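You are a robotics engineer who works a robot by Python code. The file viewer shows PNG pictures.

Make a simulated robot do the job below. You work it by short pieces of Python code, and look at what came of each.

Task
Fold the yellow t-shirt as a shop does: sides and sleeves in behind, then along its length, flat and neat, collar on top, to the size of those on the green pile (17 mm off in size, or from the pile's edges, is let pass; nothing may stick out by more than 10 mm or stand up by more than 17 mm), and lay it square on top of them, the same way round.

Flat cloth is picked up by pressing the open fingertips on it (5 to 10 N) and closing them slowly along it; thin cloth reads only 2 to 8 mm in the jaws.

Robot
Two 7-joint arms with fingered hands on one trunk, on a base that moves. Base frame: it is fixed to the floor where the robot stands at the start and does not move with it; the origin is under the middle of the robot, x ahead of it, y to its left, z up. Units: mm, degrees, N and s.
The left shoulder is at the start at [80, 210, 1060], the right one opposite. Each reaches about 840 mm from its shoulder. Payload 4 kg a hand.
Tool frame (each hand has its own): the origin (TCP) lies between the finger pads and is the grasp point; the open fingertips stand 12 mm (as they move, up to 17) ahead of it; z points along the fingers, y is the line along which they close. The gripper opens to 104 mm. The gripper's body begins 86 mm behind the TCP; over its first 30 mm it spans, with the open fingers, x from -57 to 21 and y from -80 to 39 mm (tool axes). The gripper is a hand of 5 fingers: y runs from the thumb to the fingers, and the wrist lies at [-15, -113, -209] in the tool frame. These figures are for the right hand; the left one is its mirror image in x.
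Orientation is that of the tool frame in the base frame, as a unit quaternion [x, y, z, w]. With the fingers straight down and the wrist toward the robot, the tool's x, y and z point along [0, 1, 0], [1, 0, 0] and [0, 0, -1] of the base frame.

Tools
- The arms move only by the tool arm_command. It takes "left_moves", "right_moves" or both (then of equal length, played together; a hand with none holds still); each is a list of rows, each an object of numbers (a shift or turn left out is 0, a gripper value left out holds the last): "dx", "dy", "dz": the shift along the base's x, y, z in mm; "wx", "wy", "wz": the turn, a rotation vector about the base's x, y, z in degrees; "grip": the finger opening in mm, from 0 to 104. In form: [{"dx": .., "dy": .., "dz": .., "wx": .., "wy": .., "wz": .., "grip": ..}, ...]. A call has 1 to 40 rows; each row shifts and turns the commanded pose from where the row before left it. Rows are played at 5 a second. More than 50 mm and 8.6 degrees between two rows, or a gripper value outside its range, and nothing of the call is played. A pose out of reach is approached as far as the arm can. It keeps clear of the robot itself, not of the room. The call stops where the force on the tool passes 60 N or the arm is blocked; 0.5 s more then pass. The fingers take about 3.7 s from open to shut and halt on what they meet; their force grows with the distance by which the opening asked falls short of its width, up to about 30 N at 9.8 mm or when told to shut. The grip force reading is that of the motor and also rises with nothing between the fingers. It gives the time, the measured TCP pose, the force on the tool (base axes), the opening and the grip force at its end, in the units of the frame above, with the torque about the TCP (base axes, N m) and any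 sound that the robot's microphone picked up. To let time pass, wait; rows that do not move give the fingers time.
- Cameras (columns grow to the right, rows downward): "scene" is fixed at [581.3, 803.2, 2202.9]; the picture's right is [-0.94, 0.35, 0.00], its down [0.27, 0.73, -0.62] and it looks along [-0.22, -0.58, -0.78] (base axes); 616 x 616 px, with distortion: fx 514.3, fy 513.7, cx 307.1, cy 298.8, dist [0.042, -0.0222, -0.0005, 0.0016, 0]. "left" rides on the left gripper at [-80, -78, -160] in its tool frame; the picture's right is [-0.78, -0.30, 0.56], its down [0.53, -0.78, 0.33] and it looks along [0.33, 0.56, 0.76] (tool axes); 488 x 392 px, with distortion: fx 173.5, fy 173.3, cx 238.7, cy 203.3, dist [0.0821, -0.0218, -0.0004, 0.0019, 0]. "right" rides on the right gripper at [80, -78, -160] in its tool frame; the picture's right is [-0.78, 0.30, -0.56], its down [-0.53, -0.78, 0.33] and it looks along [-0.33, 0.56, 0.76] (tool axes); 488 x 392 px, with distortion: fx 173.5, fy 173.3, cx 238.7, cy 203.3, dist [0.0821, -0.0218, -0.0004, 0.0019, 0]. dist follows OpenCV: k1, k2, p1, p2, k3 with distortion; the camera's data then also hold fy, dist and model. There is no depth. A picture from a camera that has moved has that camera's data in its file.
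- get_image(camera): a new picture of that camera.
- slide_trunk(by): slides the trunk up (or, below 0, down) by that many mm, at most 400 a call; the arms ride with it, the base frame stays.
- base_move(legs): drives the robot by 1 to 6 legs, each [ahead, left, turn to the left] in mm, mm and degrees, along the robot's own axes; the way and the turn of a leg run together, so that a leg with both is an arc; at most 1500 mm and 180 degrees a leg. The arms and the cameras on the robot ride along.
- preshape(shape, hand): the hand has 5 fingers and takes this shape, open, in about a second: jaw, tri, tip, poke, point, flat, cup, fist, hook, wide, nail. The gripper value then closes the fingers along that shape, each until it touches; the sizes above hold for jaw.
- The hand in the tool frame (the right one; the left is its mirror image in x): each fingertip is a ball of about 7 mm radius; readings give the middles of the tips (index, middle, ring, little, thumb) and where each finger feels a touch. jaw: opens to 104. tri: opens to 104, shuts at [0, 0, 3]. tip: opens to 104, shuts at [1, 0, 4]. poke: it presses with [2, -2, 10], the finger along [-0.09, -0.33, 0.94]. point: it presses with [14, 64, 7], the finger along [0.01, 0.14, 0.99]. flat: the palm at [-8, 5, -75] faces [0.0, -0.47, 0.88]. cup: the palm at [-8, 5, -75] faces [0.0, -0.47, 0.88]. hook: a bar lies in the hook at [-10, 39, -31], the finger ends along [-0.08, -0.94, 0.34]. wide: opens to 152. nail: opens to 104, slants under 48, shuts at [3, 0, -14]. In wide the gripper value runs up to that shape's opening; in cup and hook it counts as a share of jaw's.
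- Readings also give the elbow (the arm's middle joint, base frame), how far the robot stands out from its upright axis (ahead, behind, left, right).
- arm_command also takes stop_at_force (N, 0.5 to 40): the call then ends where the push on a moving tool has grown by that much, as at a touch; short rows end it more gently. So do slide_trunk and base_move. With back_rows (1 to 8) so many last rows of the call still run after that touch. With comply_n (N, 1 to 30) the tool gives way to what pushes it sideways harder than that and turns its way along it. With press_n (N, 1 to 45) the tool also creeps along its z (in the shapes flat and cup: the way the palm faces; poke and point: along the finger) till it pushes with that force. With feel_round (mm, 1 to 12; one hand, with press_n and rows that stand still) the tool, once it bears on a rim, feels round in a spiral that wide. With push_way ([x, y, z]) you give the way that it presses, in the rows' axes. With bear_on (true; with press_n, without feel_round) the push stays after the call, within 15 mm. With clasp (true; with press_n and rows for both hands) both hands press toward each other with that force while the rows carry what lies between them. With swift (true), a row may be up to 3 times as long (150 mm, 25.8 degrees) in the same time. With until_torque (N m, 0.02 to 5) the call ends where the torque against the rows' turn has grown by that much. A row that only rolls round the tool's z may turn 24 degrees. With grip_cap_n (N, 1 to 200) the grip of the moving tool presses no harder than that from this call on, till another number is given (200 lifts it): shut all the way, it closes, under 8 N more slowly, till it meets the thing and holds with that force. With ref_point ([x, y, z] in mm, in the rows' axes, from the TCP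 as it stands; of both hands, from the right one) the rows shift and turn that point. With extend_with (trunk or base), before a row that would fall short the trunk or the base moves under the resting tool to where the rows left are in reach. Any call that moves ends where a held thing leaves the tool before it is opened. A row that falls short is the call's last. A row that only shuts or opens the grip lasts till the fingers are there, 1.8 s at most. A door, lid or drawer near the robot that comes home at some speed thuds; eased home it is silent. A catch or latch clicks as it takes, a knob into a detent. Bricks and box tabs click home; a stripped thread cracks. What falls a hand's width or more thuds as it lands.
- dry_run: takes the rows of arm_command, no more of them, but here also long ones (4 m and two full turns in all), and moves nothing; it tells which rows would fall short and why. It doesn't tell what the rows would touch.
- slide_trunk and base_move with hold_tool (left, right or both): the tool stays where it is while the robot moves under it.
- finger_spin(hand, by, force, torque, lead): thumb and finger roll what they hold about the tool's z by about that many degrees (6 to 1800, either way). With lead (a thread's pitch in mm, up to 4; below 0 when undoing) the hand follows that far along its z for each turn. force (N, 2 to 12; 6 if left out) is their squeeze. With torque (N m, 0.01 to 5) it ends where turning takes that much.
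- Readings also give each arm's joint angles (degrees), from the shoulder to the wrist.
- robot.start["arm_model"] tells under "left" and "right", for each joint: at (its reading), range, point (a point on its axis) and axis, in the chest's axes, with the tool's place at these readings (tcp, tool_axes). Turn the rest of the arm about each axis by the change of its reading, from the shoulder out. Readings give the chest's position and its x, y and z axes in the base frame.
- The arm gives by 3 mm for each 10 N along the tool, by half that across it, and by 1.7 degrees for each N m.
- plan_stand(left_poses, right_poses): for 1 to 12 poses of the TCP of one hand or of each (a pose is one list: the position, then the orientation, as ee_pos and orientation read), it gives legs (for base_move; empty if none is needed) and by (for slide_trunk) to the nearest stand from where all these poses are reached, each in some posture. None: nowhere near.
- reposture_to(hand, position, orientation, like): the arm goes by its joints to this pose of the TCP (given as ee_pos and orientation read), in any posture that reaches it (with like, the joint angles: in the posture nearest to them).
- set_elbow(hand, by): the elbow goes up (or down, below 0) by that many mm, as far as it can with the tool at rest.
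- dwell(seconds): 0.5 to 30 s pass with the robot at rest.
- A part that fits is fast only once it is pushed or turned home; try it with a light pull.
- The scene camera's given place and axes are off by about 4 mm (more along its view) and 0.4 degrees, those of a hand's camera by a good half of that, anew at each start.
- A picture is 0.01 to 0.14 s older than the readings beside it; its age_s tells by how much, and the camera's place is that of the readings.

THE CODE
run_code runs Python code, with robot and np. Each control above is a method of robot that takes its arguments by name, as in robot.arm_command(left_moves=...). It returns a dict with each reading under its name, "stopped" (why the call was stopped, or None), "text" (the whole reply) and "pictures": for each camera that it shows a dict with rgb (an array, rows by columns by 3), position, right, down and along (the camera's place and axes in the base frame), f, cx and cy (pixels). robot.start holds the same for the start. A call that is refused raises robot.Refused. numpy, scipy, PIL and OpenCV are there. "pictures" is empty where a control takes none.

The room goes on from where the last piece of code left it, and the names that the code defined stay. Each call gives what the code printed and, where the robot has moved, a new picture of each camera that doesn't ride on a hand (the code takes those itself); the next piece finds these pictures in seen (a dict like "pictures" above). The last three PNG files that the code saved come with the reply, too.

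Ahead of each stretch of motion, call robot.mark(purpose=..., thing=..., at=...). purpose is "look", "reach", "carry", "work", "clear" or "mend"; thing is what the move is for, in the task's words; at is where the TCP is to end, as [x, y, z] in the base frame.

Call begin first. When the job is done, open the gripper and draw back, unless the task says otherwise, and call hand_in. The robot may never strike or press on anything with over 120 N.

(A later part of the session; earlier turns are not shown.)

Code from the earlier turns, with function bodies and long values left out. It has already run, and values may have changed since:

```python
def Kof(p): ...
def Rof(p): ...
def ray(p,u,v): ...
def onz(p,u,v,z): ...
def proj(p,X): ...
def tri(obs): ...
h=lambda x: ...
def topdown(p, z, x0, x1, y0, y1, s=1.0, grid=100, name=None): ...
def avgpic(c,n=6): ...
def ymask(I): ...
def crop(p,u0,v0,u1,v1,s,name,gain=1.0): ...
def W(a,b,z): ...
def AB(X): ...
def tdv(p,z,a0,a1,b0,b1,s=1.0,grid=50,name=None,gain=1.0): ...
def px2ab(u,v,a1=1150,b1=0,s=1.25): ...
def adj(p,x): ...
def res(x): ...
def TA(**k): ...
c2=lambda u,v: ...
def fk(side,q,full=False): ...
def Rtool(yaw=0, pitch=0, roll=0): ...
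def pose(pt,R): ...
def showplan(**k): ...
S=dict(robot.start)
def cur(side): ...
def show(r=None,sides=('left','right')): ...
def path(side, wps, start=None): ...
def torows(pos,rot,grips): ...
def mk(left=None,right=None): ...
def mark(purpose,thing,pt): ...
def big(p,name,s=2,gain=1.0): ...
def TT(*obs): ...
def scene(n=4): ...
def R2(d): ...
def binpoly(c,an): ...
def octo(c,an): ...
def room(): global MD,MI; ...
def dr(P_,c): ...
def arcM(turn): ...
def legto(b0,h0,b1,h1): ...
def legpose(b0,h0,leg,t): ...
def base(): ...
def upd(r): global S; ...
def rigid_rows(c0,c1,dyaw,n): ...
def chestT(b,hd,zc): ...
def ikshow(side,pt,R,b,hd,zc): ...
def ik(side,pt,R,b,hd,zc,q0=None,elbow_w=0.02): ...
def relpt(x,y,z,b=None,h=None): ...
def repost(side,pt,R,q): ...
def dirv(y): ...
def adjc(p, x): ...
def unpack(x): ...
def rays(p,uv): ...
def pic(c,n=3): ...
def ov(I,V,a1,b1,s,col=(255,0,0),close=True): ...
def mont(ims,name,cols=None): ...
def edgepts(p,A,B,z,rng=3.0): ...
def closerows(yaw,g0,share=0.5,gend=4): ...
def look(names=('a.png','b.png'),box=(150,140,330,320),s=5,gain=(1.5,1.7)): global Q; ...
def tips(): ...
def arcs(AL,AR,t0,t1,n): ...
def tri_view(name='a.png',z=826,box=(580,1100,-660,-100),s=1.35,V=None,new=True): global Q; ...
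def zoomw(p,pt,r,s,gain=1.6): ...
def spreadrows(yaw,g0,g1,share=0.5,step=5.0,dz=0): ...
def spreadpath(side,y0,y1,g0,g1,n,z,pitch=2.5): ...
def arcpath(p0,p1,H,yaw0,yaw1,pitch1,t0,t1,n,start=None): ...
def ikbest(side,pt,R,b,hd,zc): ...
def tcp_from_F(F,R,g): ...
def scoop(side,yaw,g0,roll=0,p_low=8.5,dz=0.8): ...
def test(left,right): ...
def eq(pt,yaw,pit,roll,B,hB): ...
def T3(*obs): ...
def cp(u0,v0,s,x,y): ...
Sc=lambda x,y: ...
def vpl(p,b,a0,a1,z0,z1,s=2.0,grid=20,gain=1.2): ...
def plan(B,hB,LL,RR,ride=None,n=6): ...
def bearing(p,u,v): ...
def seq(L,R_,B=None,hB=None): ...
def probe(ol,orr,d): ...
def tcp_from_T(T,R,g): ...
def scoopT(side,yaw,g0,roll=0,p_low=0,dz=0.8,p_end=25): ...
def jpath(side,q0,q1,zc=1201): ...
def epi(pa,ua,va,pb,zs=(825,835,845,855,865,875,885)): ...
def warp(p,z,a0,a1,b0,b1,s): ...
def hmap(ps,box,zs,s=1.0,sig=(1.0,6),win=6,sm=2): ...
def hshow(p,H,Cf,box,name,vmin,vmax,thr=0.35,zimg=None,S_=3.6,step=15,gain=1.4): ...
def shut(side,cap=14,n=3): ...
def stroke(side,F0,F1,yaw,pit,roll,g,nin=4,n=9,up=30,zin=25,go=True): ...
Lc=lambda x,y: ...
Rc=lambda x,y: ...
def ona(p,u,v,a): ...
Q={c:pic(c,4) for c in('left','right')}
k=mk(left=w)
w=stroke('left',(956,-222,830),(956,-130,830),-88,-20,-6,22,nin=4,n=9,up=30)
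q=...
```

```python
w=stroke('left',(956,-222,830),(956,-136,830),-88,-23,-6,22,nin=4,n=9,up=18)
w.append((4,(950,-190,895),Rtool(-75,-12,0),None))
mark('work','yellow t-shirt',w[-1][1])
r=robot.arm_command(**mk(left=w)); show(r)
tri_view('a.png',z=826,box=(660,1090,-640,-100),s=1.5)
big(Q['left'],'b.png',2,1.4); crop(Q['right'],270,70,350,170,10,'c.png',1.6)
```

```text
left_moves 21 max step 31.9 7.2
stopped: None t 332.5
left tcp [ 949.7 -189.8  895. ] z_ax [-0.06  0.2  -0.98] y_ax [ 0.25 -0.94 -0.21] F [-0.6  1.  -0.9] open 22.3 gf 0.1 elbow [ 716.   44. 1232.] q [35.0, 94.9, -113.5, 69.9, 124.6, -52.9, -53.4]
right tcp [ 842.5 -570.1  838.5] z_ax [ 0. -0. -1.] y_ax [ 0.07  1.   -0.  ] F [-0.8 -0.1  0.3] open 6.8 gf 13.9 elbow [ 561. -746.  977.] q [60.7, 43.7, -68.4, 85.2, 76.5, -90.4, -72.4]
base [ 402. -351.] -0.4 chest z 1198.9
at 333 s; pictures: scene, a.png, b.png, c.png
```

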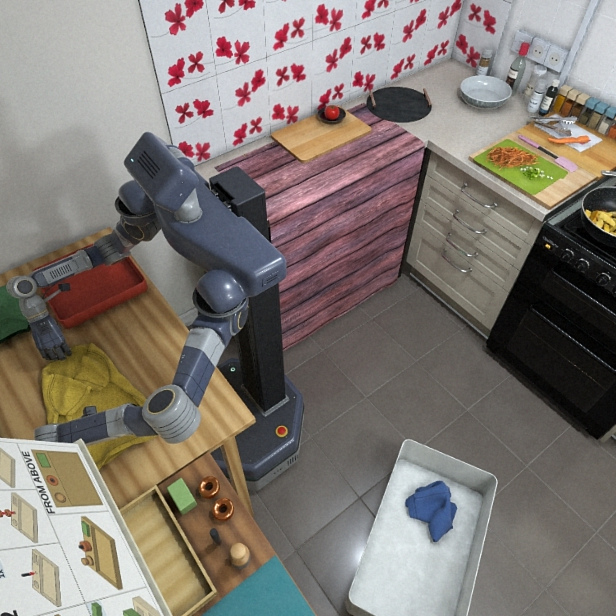

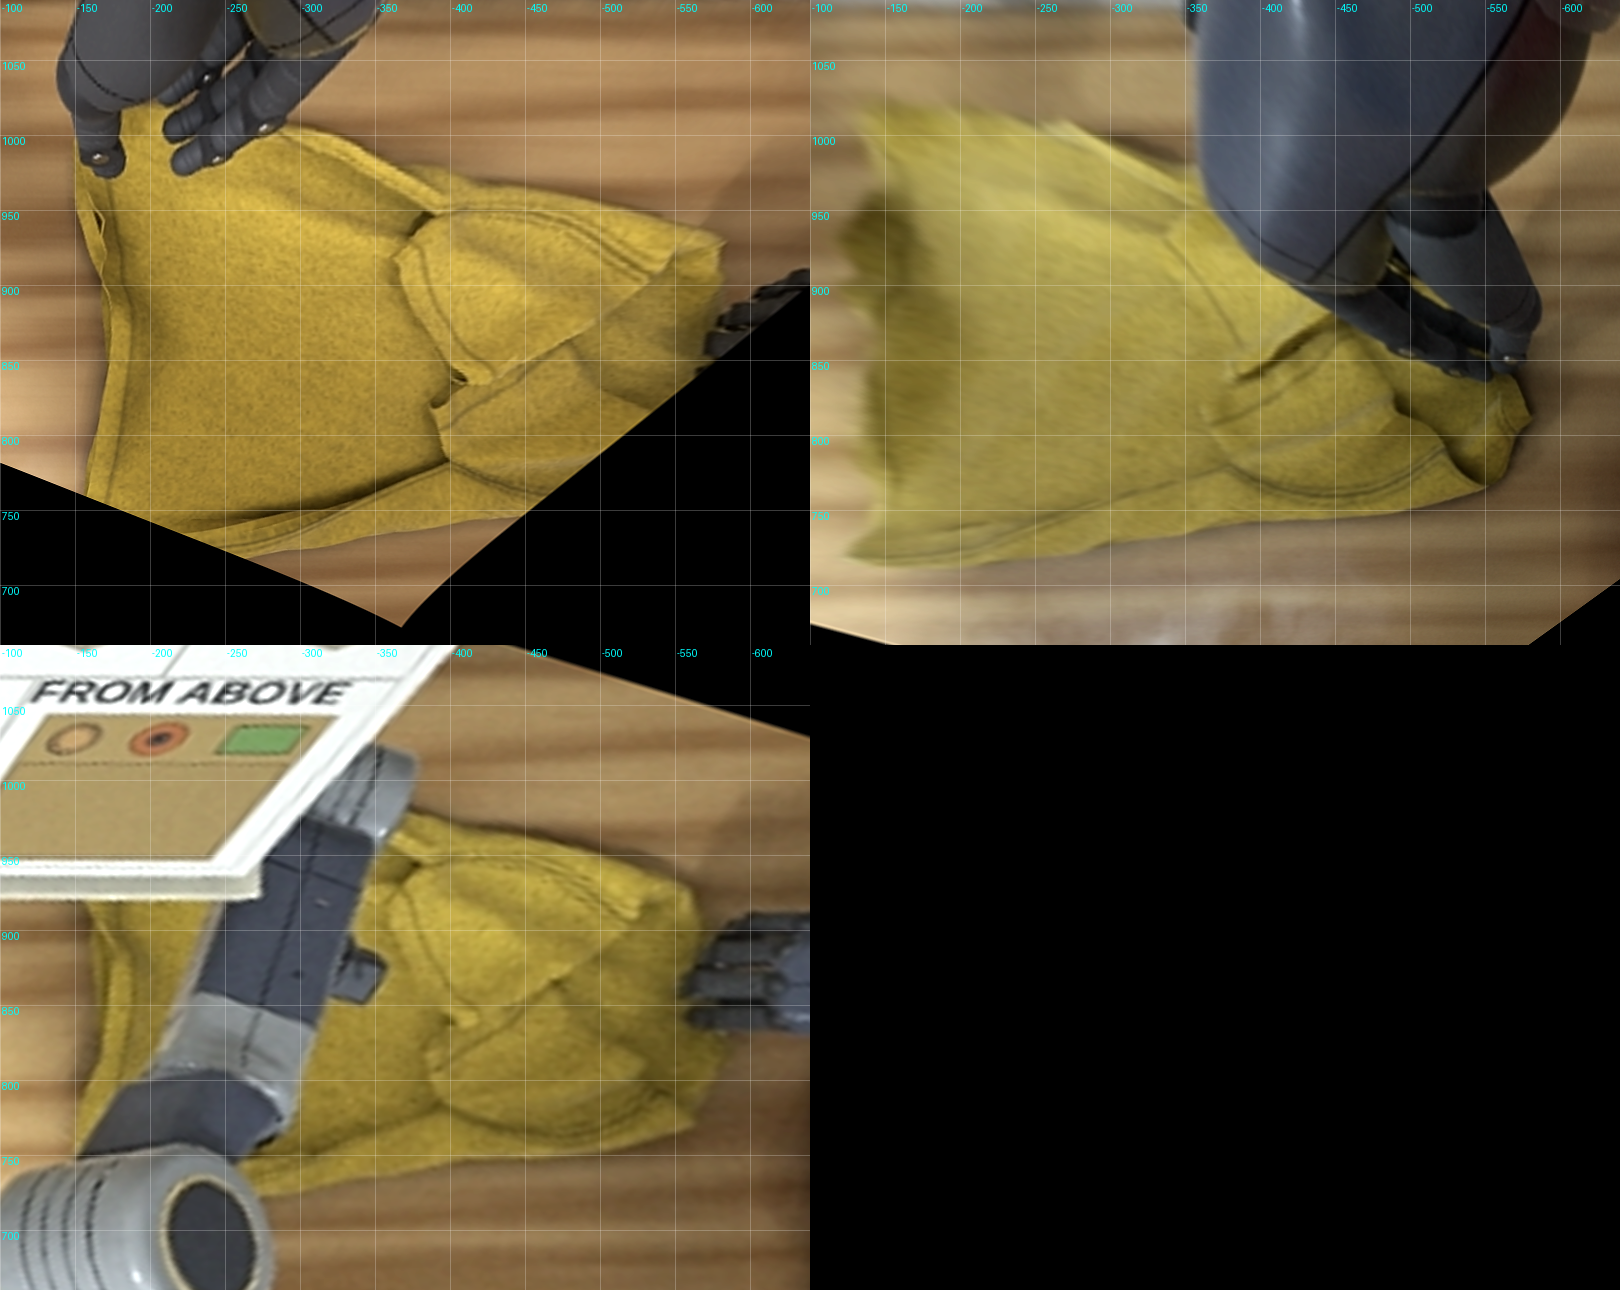

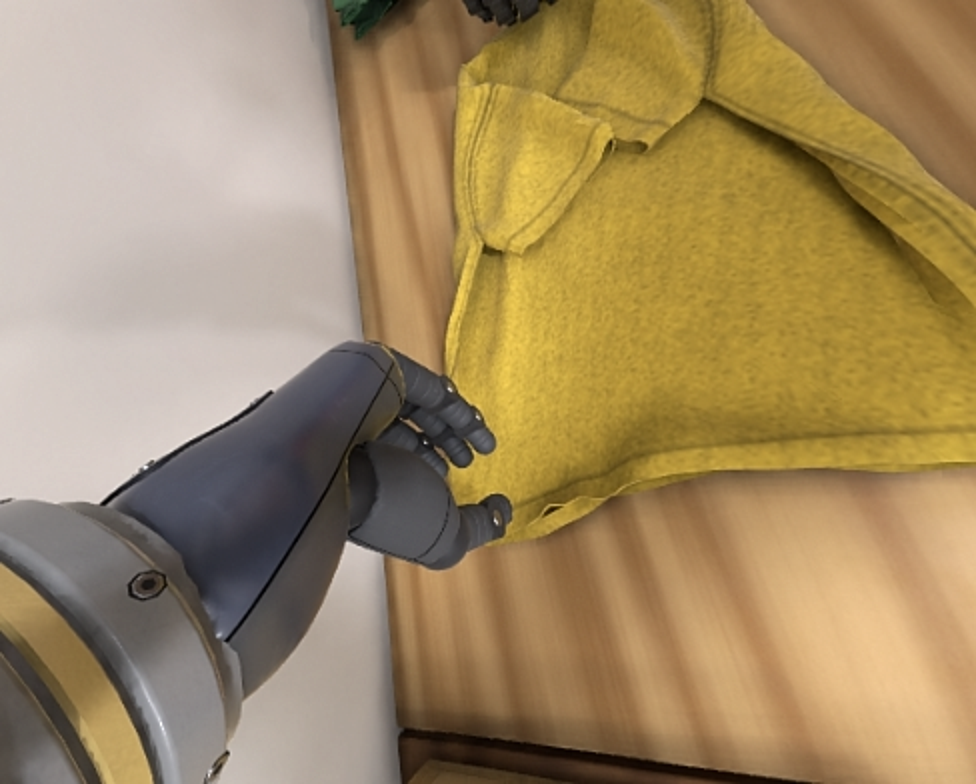

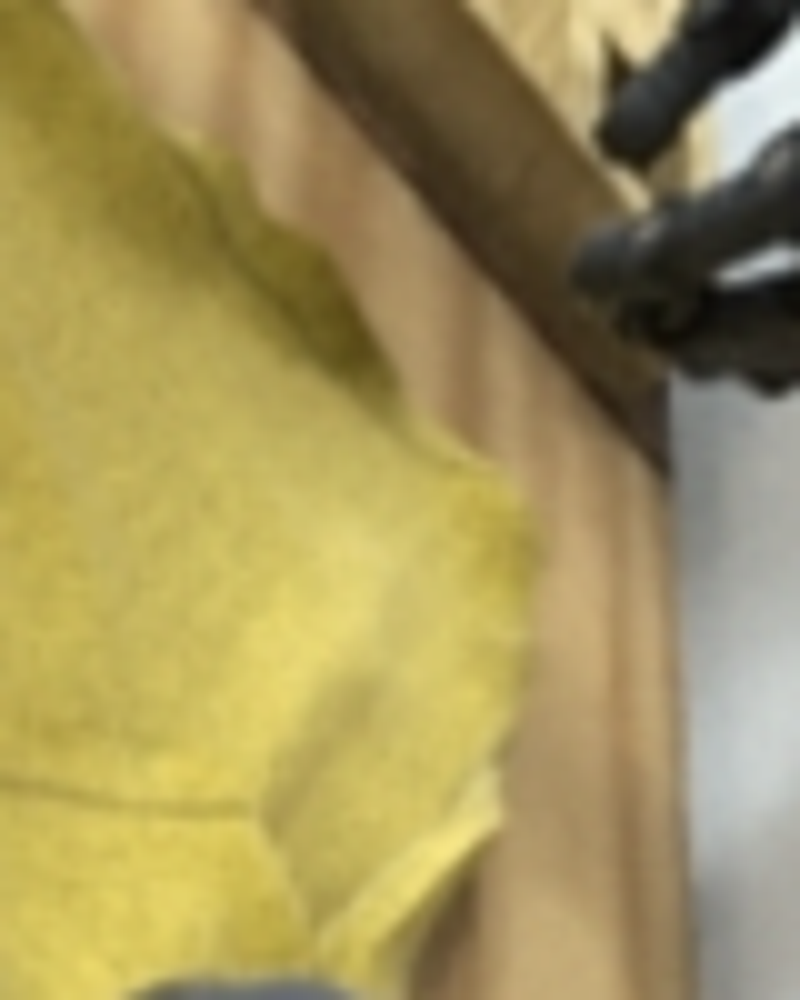

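```python
w=stroke('left',(903,-235,829.5),(903,-136,829.5),-88,-23,-6,22,nin=4,n=9,up=20)
w.append((5,(975,-205,905),Rtool(-55,-5,0),44))
mark('work','yellow t-shirt',w[-1][1])
r=robot.arm_command(**mk(left=w)); show(r)
tri_view('a.png',z=826,box=(660,1090,-640,-100),s=1.5)
big(Q['left'],'b.png',2,1.4); big(Q['right'],'c.png',2,1.5)
```

```text
left_moves 22 max step 39.2 7.7
stopped: None t 337.5
left tcp [ 974.7 -204.8  904.8] z_ax [-0.05  0.07 -1.  ] y_ax [ 0.57 -0.82 -0.09] F [-0.7 -0.7 -0.8] open 43.2 gf 0.1 elbow [ 712.   46. 1250.] q [35.8, 97.4, -117.2, 73.7, 124.5, -38.0, -33.9]
right tcp [ 842.1 -570.1  838.8] z_ax [ 0. -0. -1.] y_ax [ 0.07  1.   -0.  ] F [-0.7 -1.  -0.2] open 6.8 gf 14.2 elbow [ 560. -746.  979.] q [60.8, 43.4, -68.6, 84.9, 76.2, -90.1, -72.8]
base [ 402. -351.] -0.4 chest z 1201.9
at 338 s; pictures: scene, a.png, b.png, c.png
```

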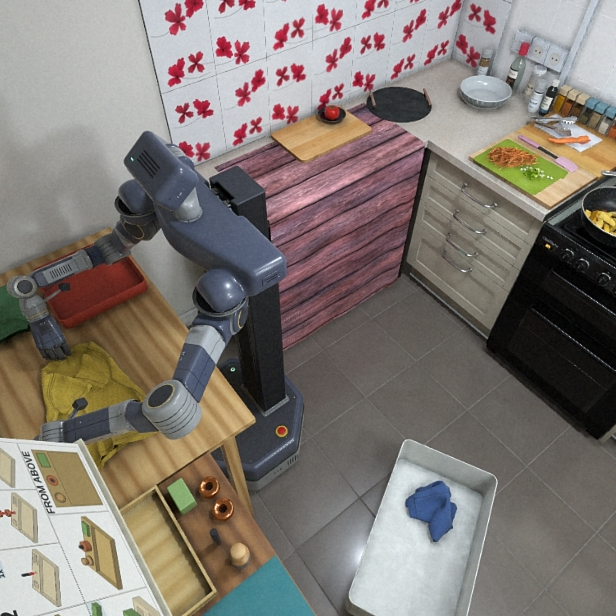

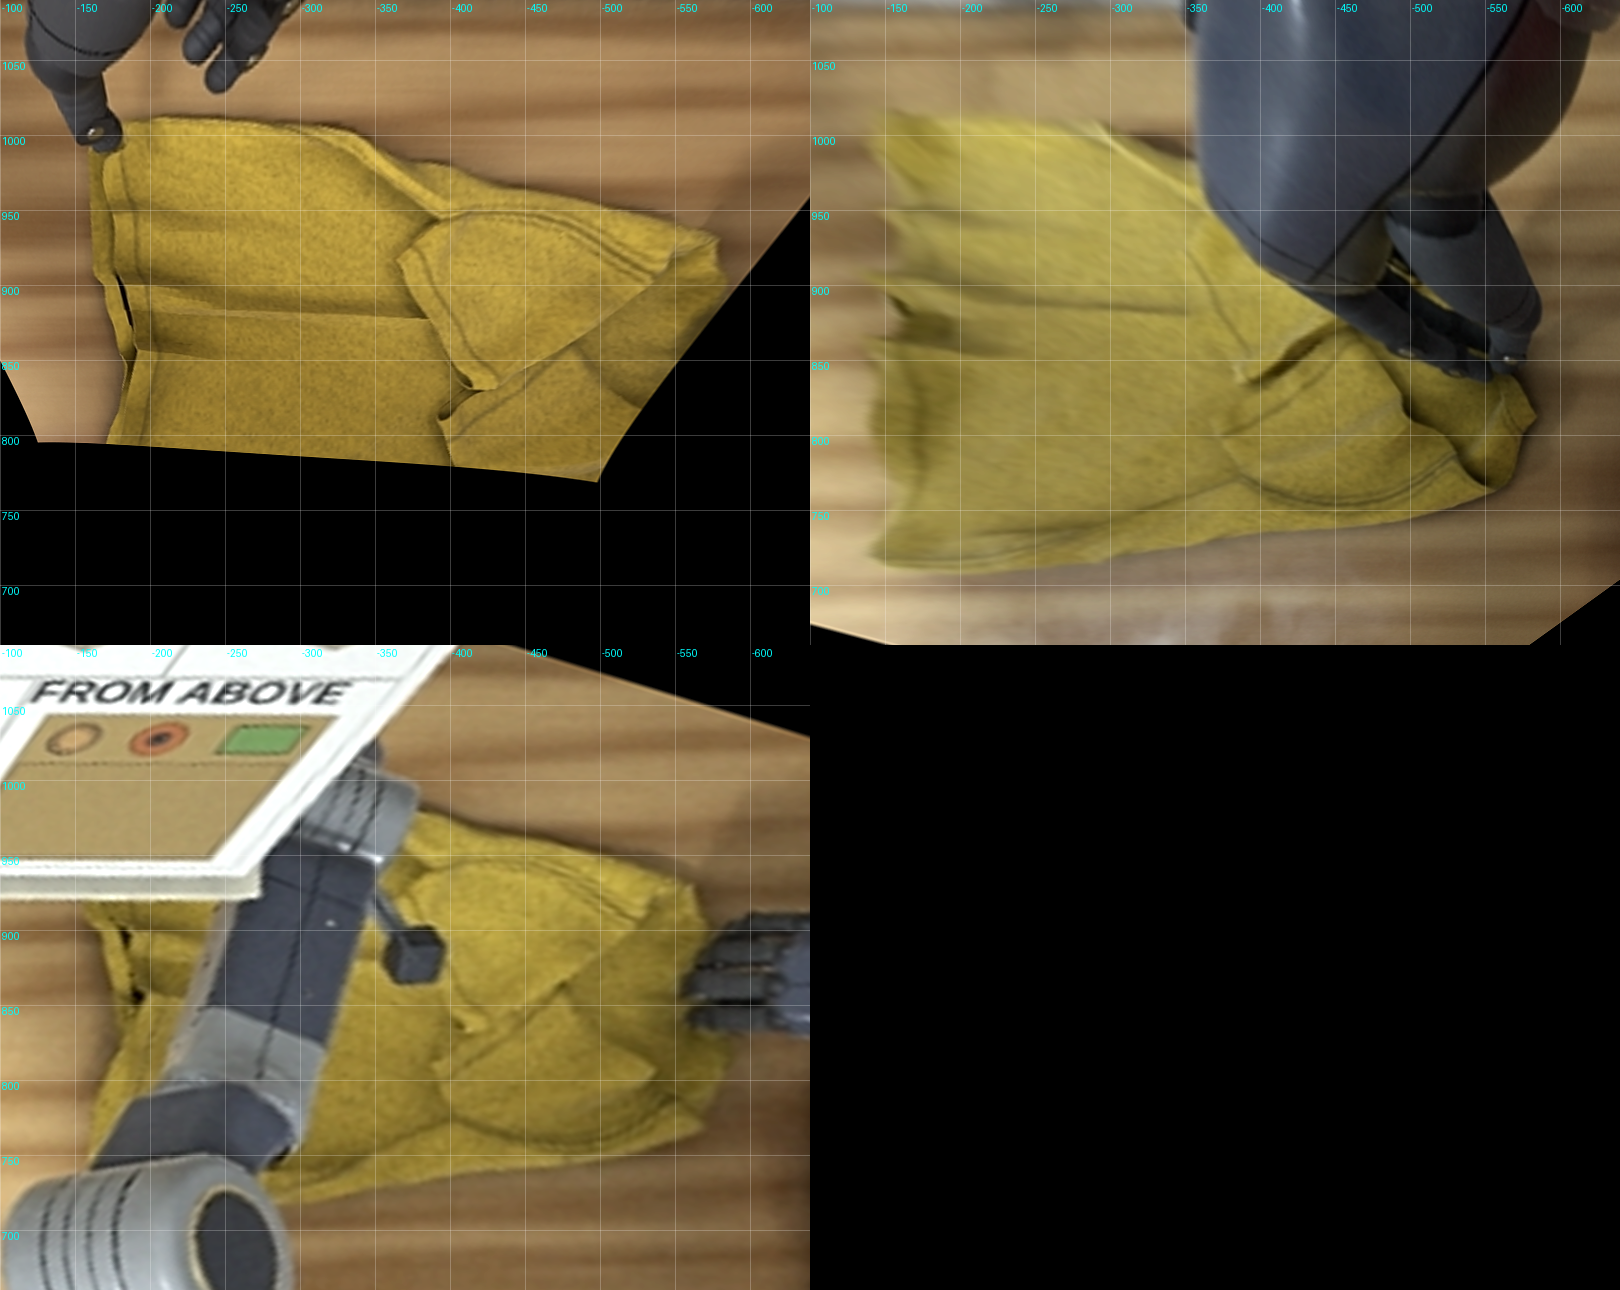

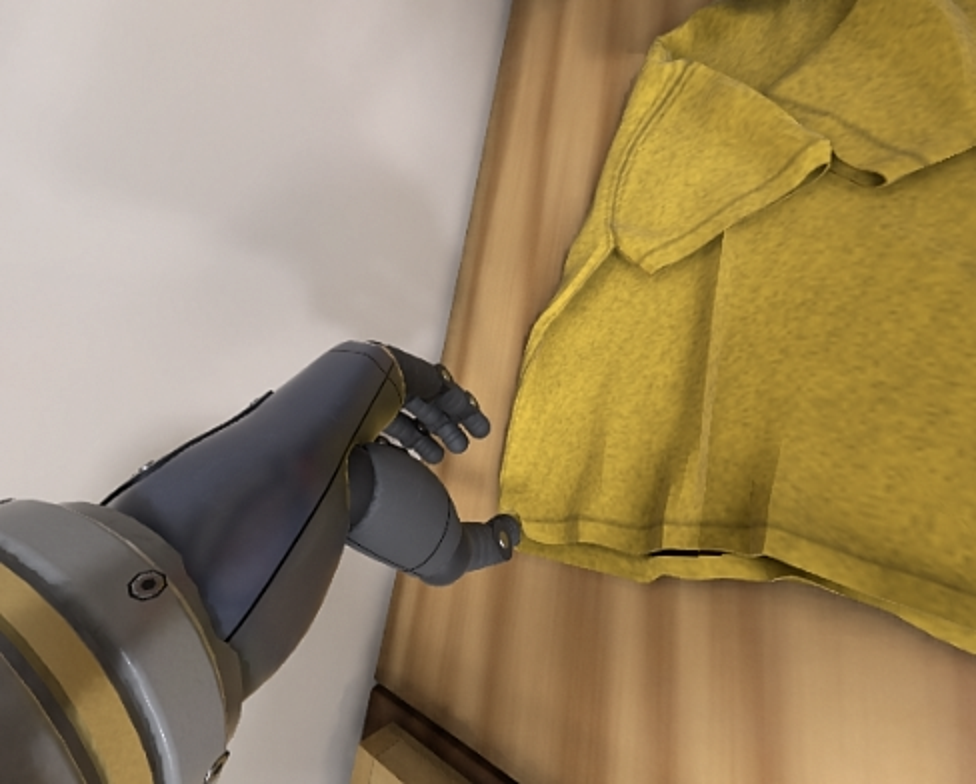

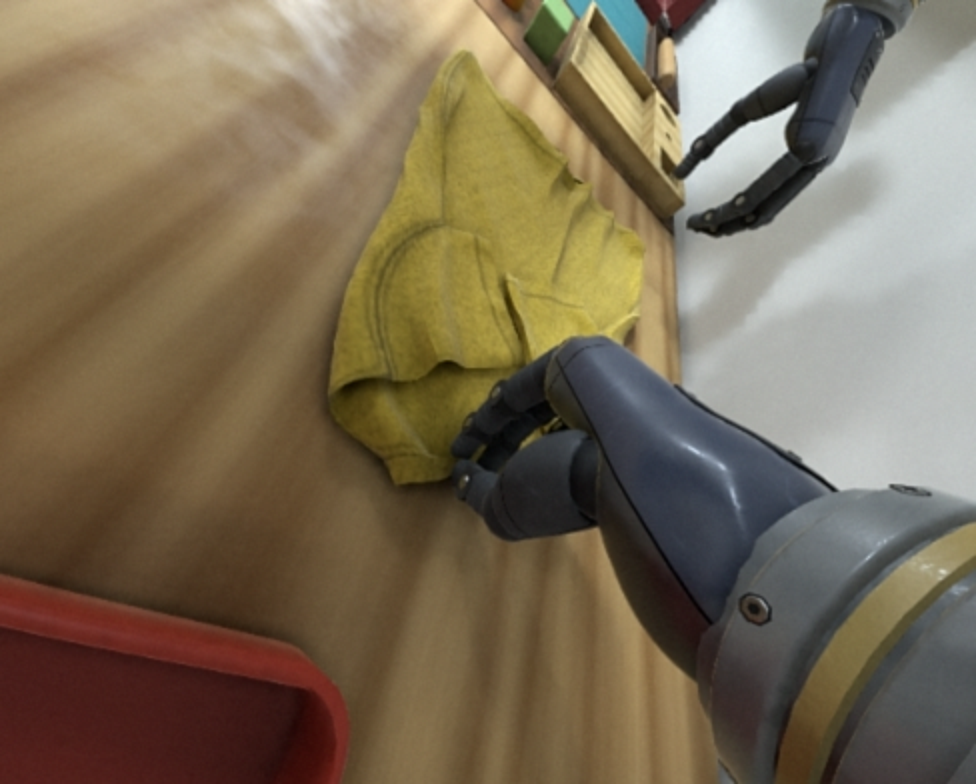

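```python
Q={c:pic(c,5) for c in('left','right','scene')}
box=(720,1020,-600,-340)
H,Cf=hmap([Q['left'],Q['scene']],box,np.arange(818,866,1.5),s=1.0,sig=(1.5,8),win=8,sm=2)
hshow(Q['scene'],H,Cf,box,'a.png',820,860,S_=3.0,gain=1.15)
crop(Q['right'],155,95,295,255,7,'b.png',1.6)
crop(Q['left'],275,0,488,150,6,'c.png',1.5)
```

```text
at 338 s; pictures: a.png, b.png, c.png
```

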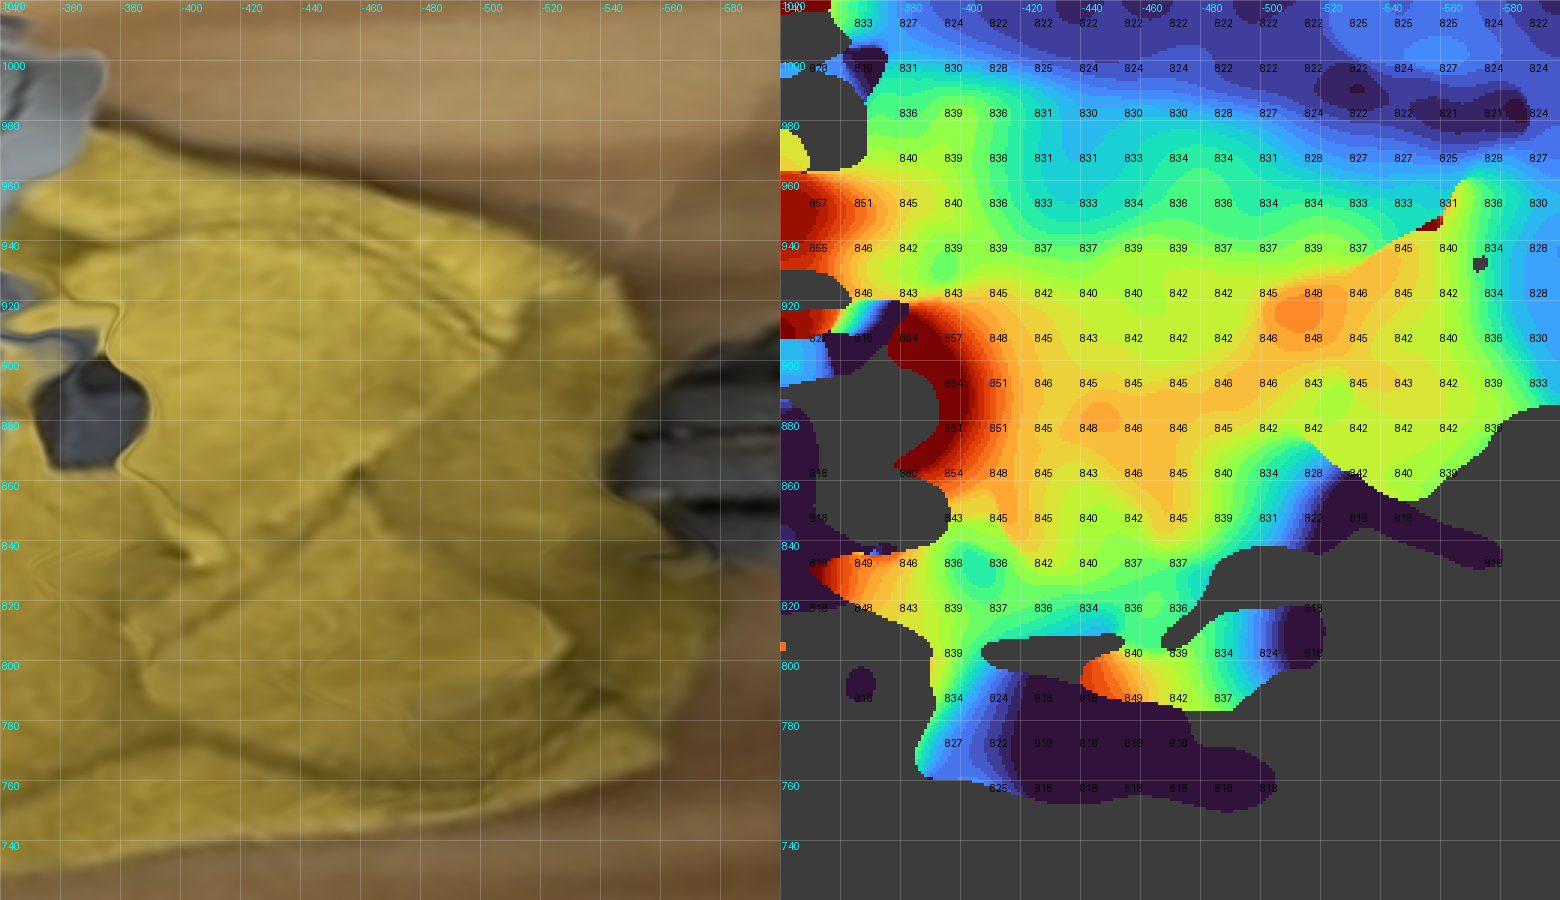

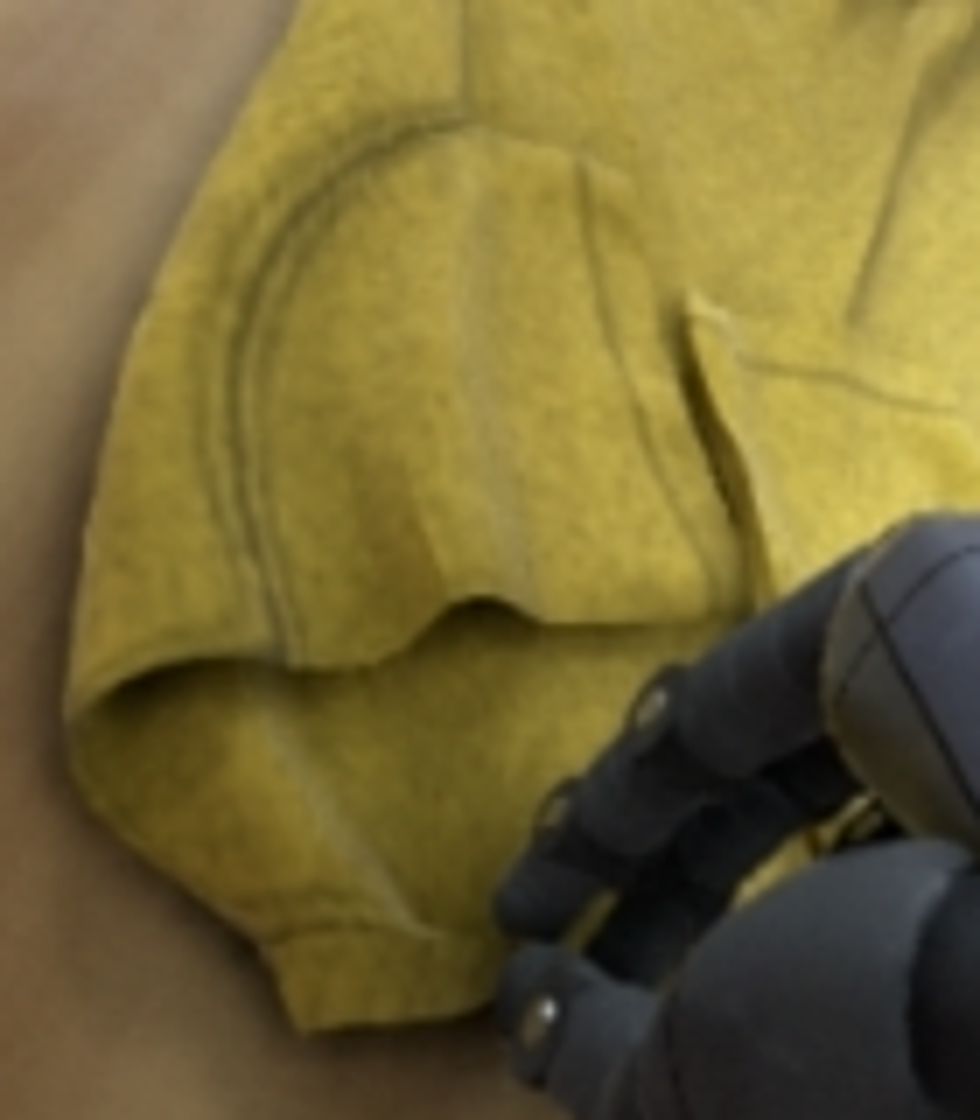

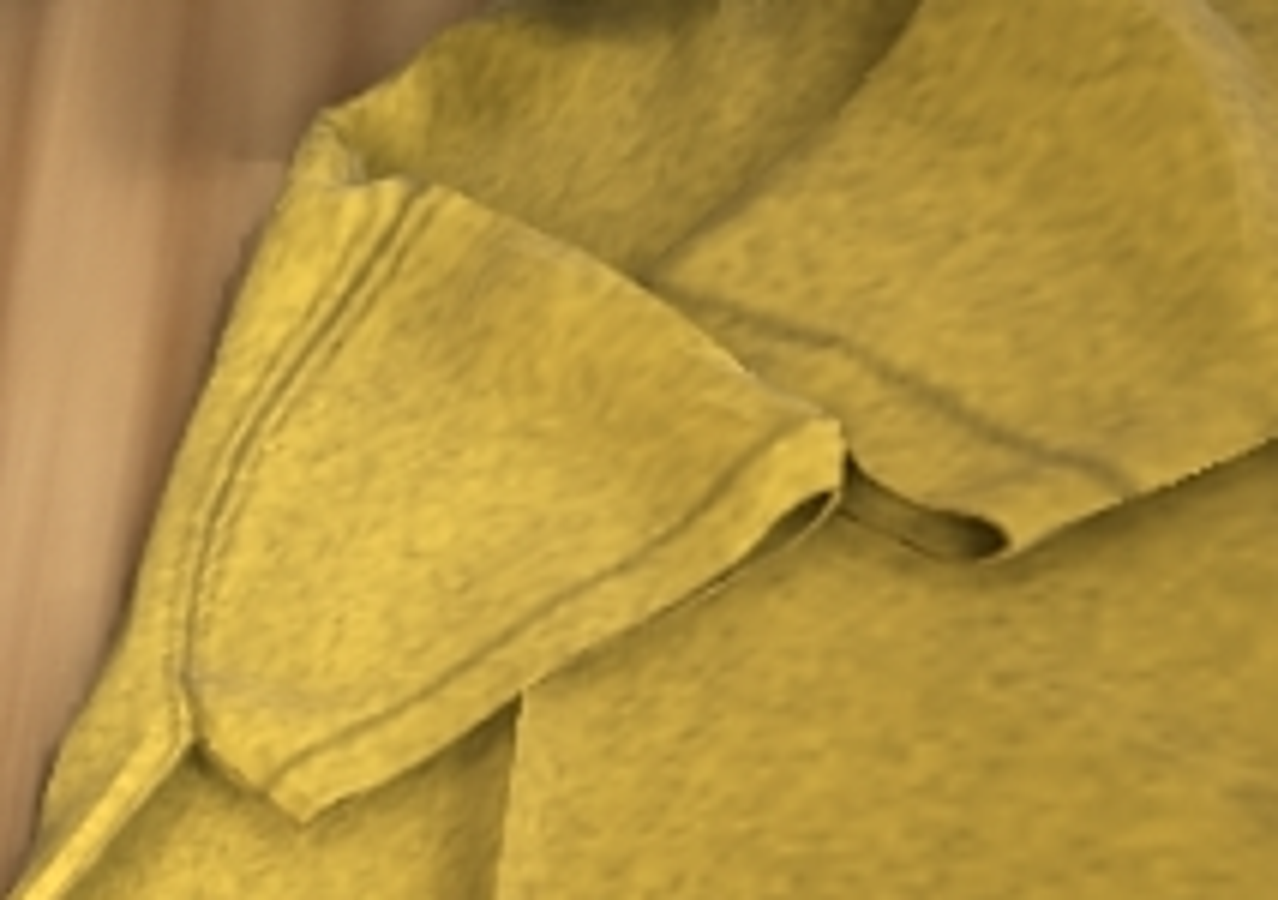

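```python
def sp(p,a,b,z):
    uv=proj(p,W(a,b,z)[None])[0]; return (p,uv[0],uv[1])
R_=lambda x,y:(Q['right'],*cp(155,95,7,x,y)); L_=lambda x,y:(Q['left'],*cp(275,0,6,x,y))
print('peak',T3(R_(485,595),sp(Q['scene'],805,-534,826)))
print('far cuff tip',T3(R_(690,295),L_(842,425)))
print('near cuff low',T3(R_(632,183),L_(1008,550)))
print('near cuff stitch/top',T3(R_(715,615),L_(650,280)))
print('near shoulder pt',T3(R_(285,660),sp(Q['scene'],785,-545,826)))
print('near armpit',T3(R_(468,125),sp(Q['scene'],772,-400,826)))
print(tips())
```

```text
peak (array([ 806., -515.,  849.]), [1.1, 1.1])
far cuff tip (array([ 831., -412.,  844.]), [3.1, 3.1])
near cuff low (array([ 811., -384.,  837.]), [2.0, 2.0])
near cuff stitch/top (array([ 860., -473.,  833.]), [0.2, 0.2])
near shoulder pt (array([ 785., -537.,  836.]), [0.0, 0.0])
near armpit (array([ 772., -397.,  831.]), [0.3, 0.3])
left [[-5.6, 29.1, 4.0], [10.9, 29.2, 3.3], [27.7, 28.8, 1.1], [41.9, 32.1, -12.1], [0.2, -29.9, 3.2]] None
right [[5.9, 9.9, 3.9], [-11.3, 8.9, 2.5], [-27.9, 5.2, 0.7], [-42.9, 6.5, -12.3], [1.2, -2.4, -0.2]] None
None
at 338 s; pictures: none, as the robot has not moved
```

```python
w=[(8,(1004,-188,868),Rtool(-3,0,0),44)]
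test(w,None)
q=ik('left',w[0][1],w[0][2],(402,-351),-0.4,1201,q0=np.array(S['left_joint angles']),elbow_w=0.0); print(q[0].round(),q[3].round())
mark('reach','yellow t-shirt',w[-1][1])
r=robot.arm_command(**mk(left=w)); show(r)
Q={c:pic(c,3) for c in('left','right')}
big(Q['left'],'a.png',2,1.4); crop(Q['left'],170,150,310,290,7,'b.png',1.5); crop(Q['right'],270,70,370,170,9,'c.png',1.6)
```

```text
left_moves 8 max step 7.7 6.5
every row is in reach

[  34.   91. -118.   81.   57.  -41.   68.] [ 721.   39. 1215.]
left_moves 8 max step 7.7 6.5
stopped: None t 339.6
left tcp [1004.6 -188.   868.1] z_ax [ 0.01  0.   -1.  ] y_ax [ 1.   -0.05  0.01] F [ 0.6 -0.3 -1.2] open 43.2 gf 0.2 elbow [ 738.   -9. 1285.] q [24.8, 103.2, -136.4, 82.2, 61.1, -28.5, 83.8]
right tcp [ 842.4 -570.4  838.6] z_ax [ 0. -0. -1.] y_ax [ 0.07  1.   -0.  ] F [ 0.1 -1.   0. ] open 6.8 gf 14.7 elbow [ 560. -746.  979.] q [60.8, 43.4, -68.6, 84.9, 76.2, -90.1, -72.8]
base [ 402. -351.] -0.4 chest z 1202.1
at 340 s; pictures: scene, a.png, b.png, c.png
```

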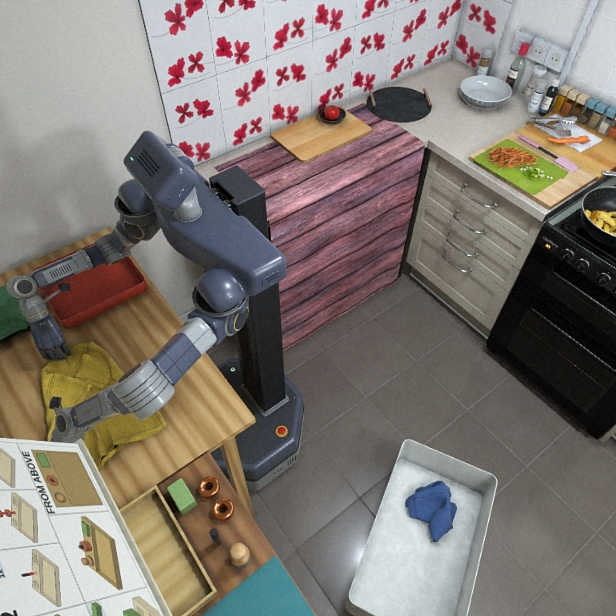

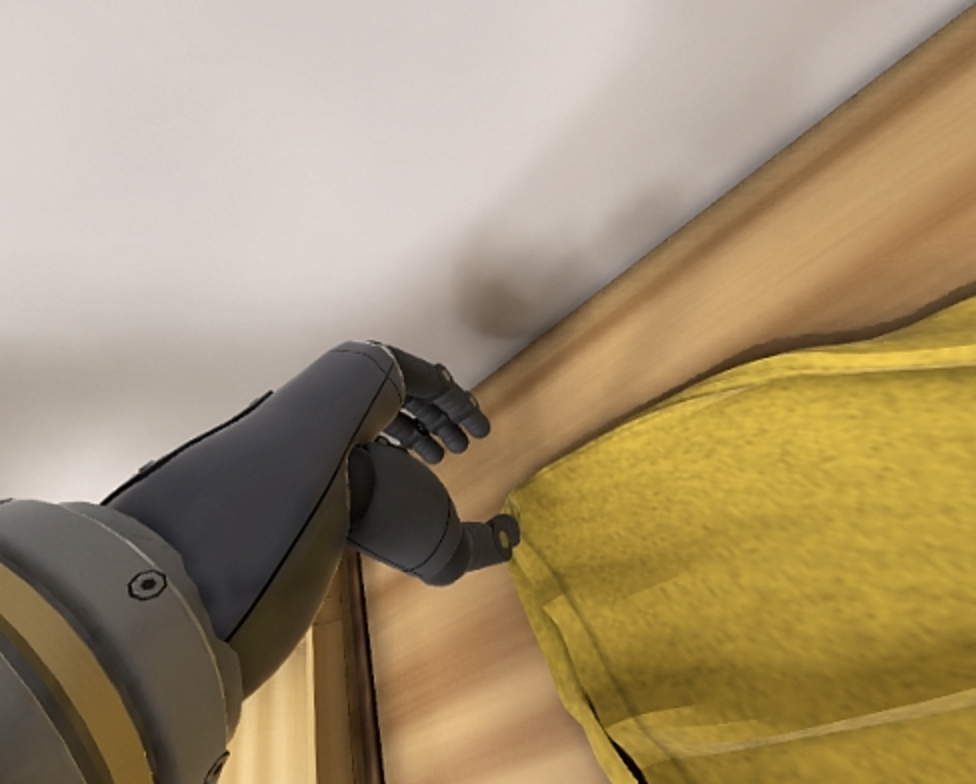

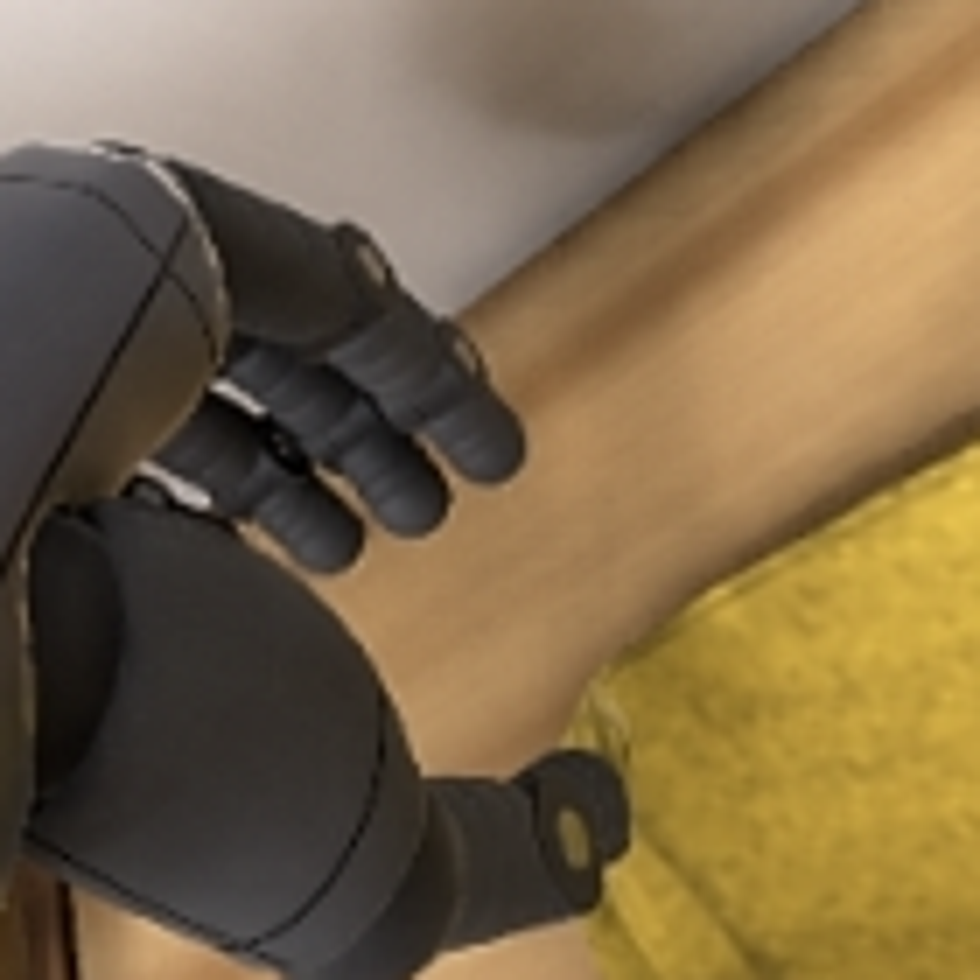

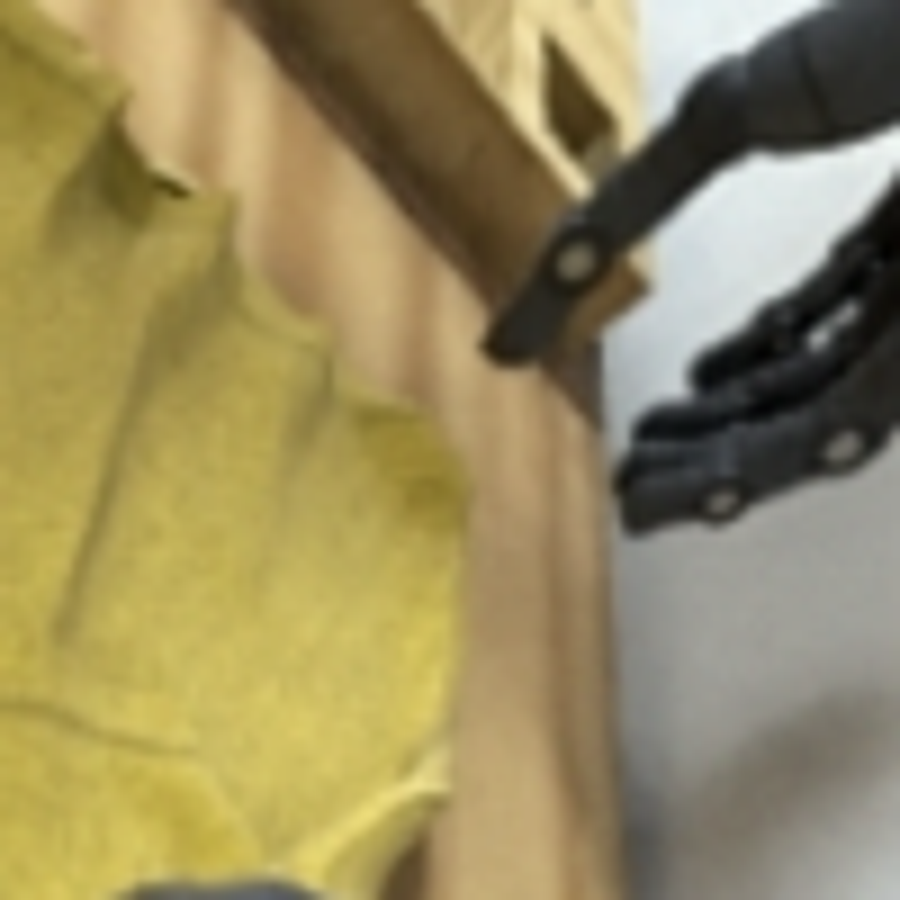

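```python
Q['scene']=pic('scene',4)
print(T3((Q['left'],*cp(170,150,7,605,675)),(Q['right'],*cp(270,70,9,455,455))))
mont([tdv(Q['left'],828,900,1080,-300,-130,4,gain=1.4),tdv(Q['scene'],826,680,1000,-620,-120,2.2,gain=1.15)],'a.png',2)
```

```text
(array([ 995., -185.,  840.]), [6.5, 6.5])
at 340 s; pictures: a.png
```

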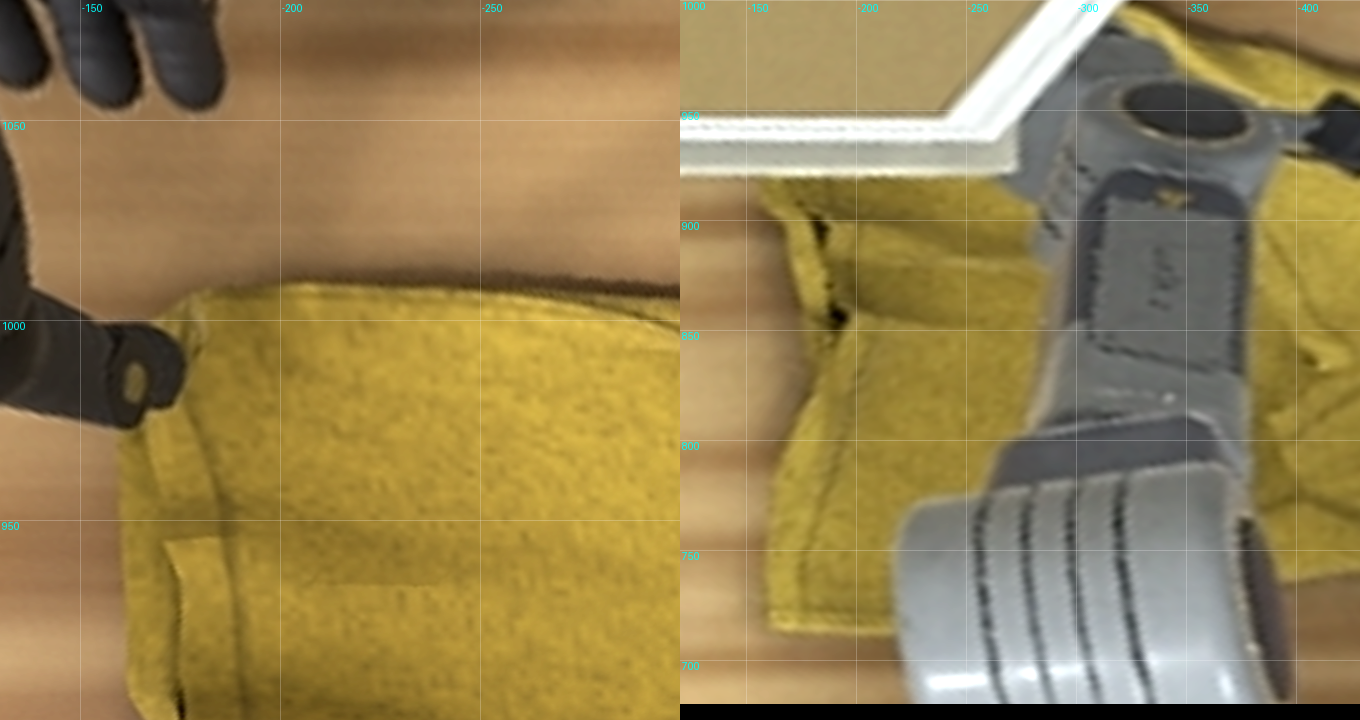

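```python
w=[(3,(1017,-187,836),Rtool(-3,1,0),None)]
mark('reach','yellow t-shirt',w[-1][1])
r=robot.arm_command(**mk(left=w)); show(r,('left',))
r=robot.arm_command(left_moves=closerows(-3,43.5,-0.5),press_n=6,grip_cap_n=14); show(r,('left',))
if S['left_finger_force']<8: shut('left')
Q={c:pic(c,3) for c in('left','right')}
crop(Q['left'],170,150,330,310,6,'a.png',1.5); crop(Q['right'],270,70,370,170,9,'b.png',1.6)
```

```text
left_moves 3 max step 14.0 0.2
stopped: None t 340.6
left tcp [1016.7 -186.9  835.9] z_ax [ 0.01 -0.   -1.  ] y_ax [ 1.   -0.06  0.01] F [-0.2  0.6 -0.7] open 43.2 gf 0.0 elbow [ 741.    7. 1234.] q [27.1, 93.6, -130.6, 76.2, 56.5, -30.7, 78.1]
base [ 402. -351.] -0.4 chest z 1202.1
stopped: None t 343.7
left tcp [ 996.3 -187.3  834.3] z_ax [ 0.01 -0.   -1.  ] y_ax [ 1.   -0.06  0.01] F [-0.4 -2.1  5.7] open 0.0 gf 14.1 elbow [ 734.   19. 1231.] q [29.7, 93.1, -129.4, 81.0, 50.8, -32.9, 82.2]
base [ 402. -351.] -0.4 chest z 1202.1
at 344 s; pictures: scene, a.png, b.png
```

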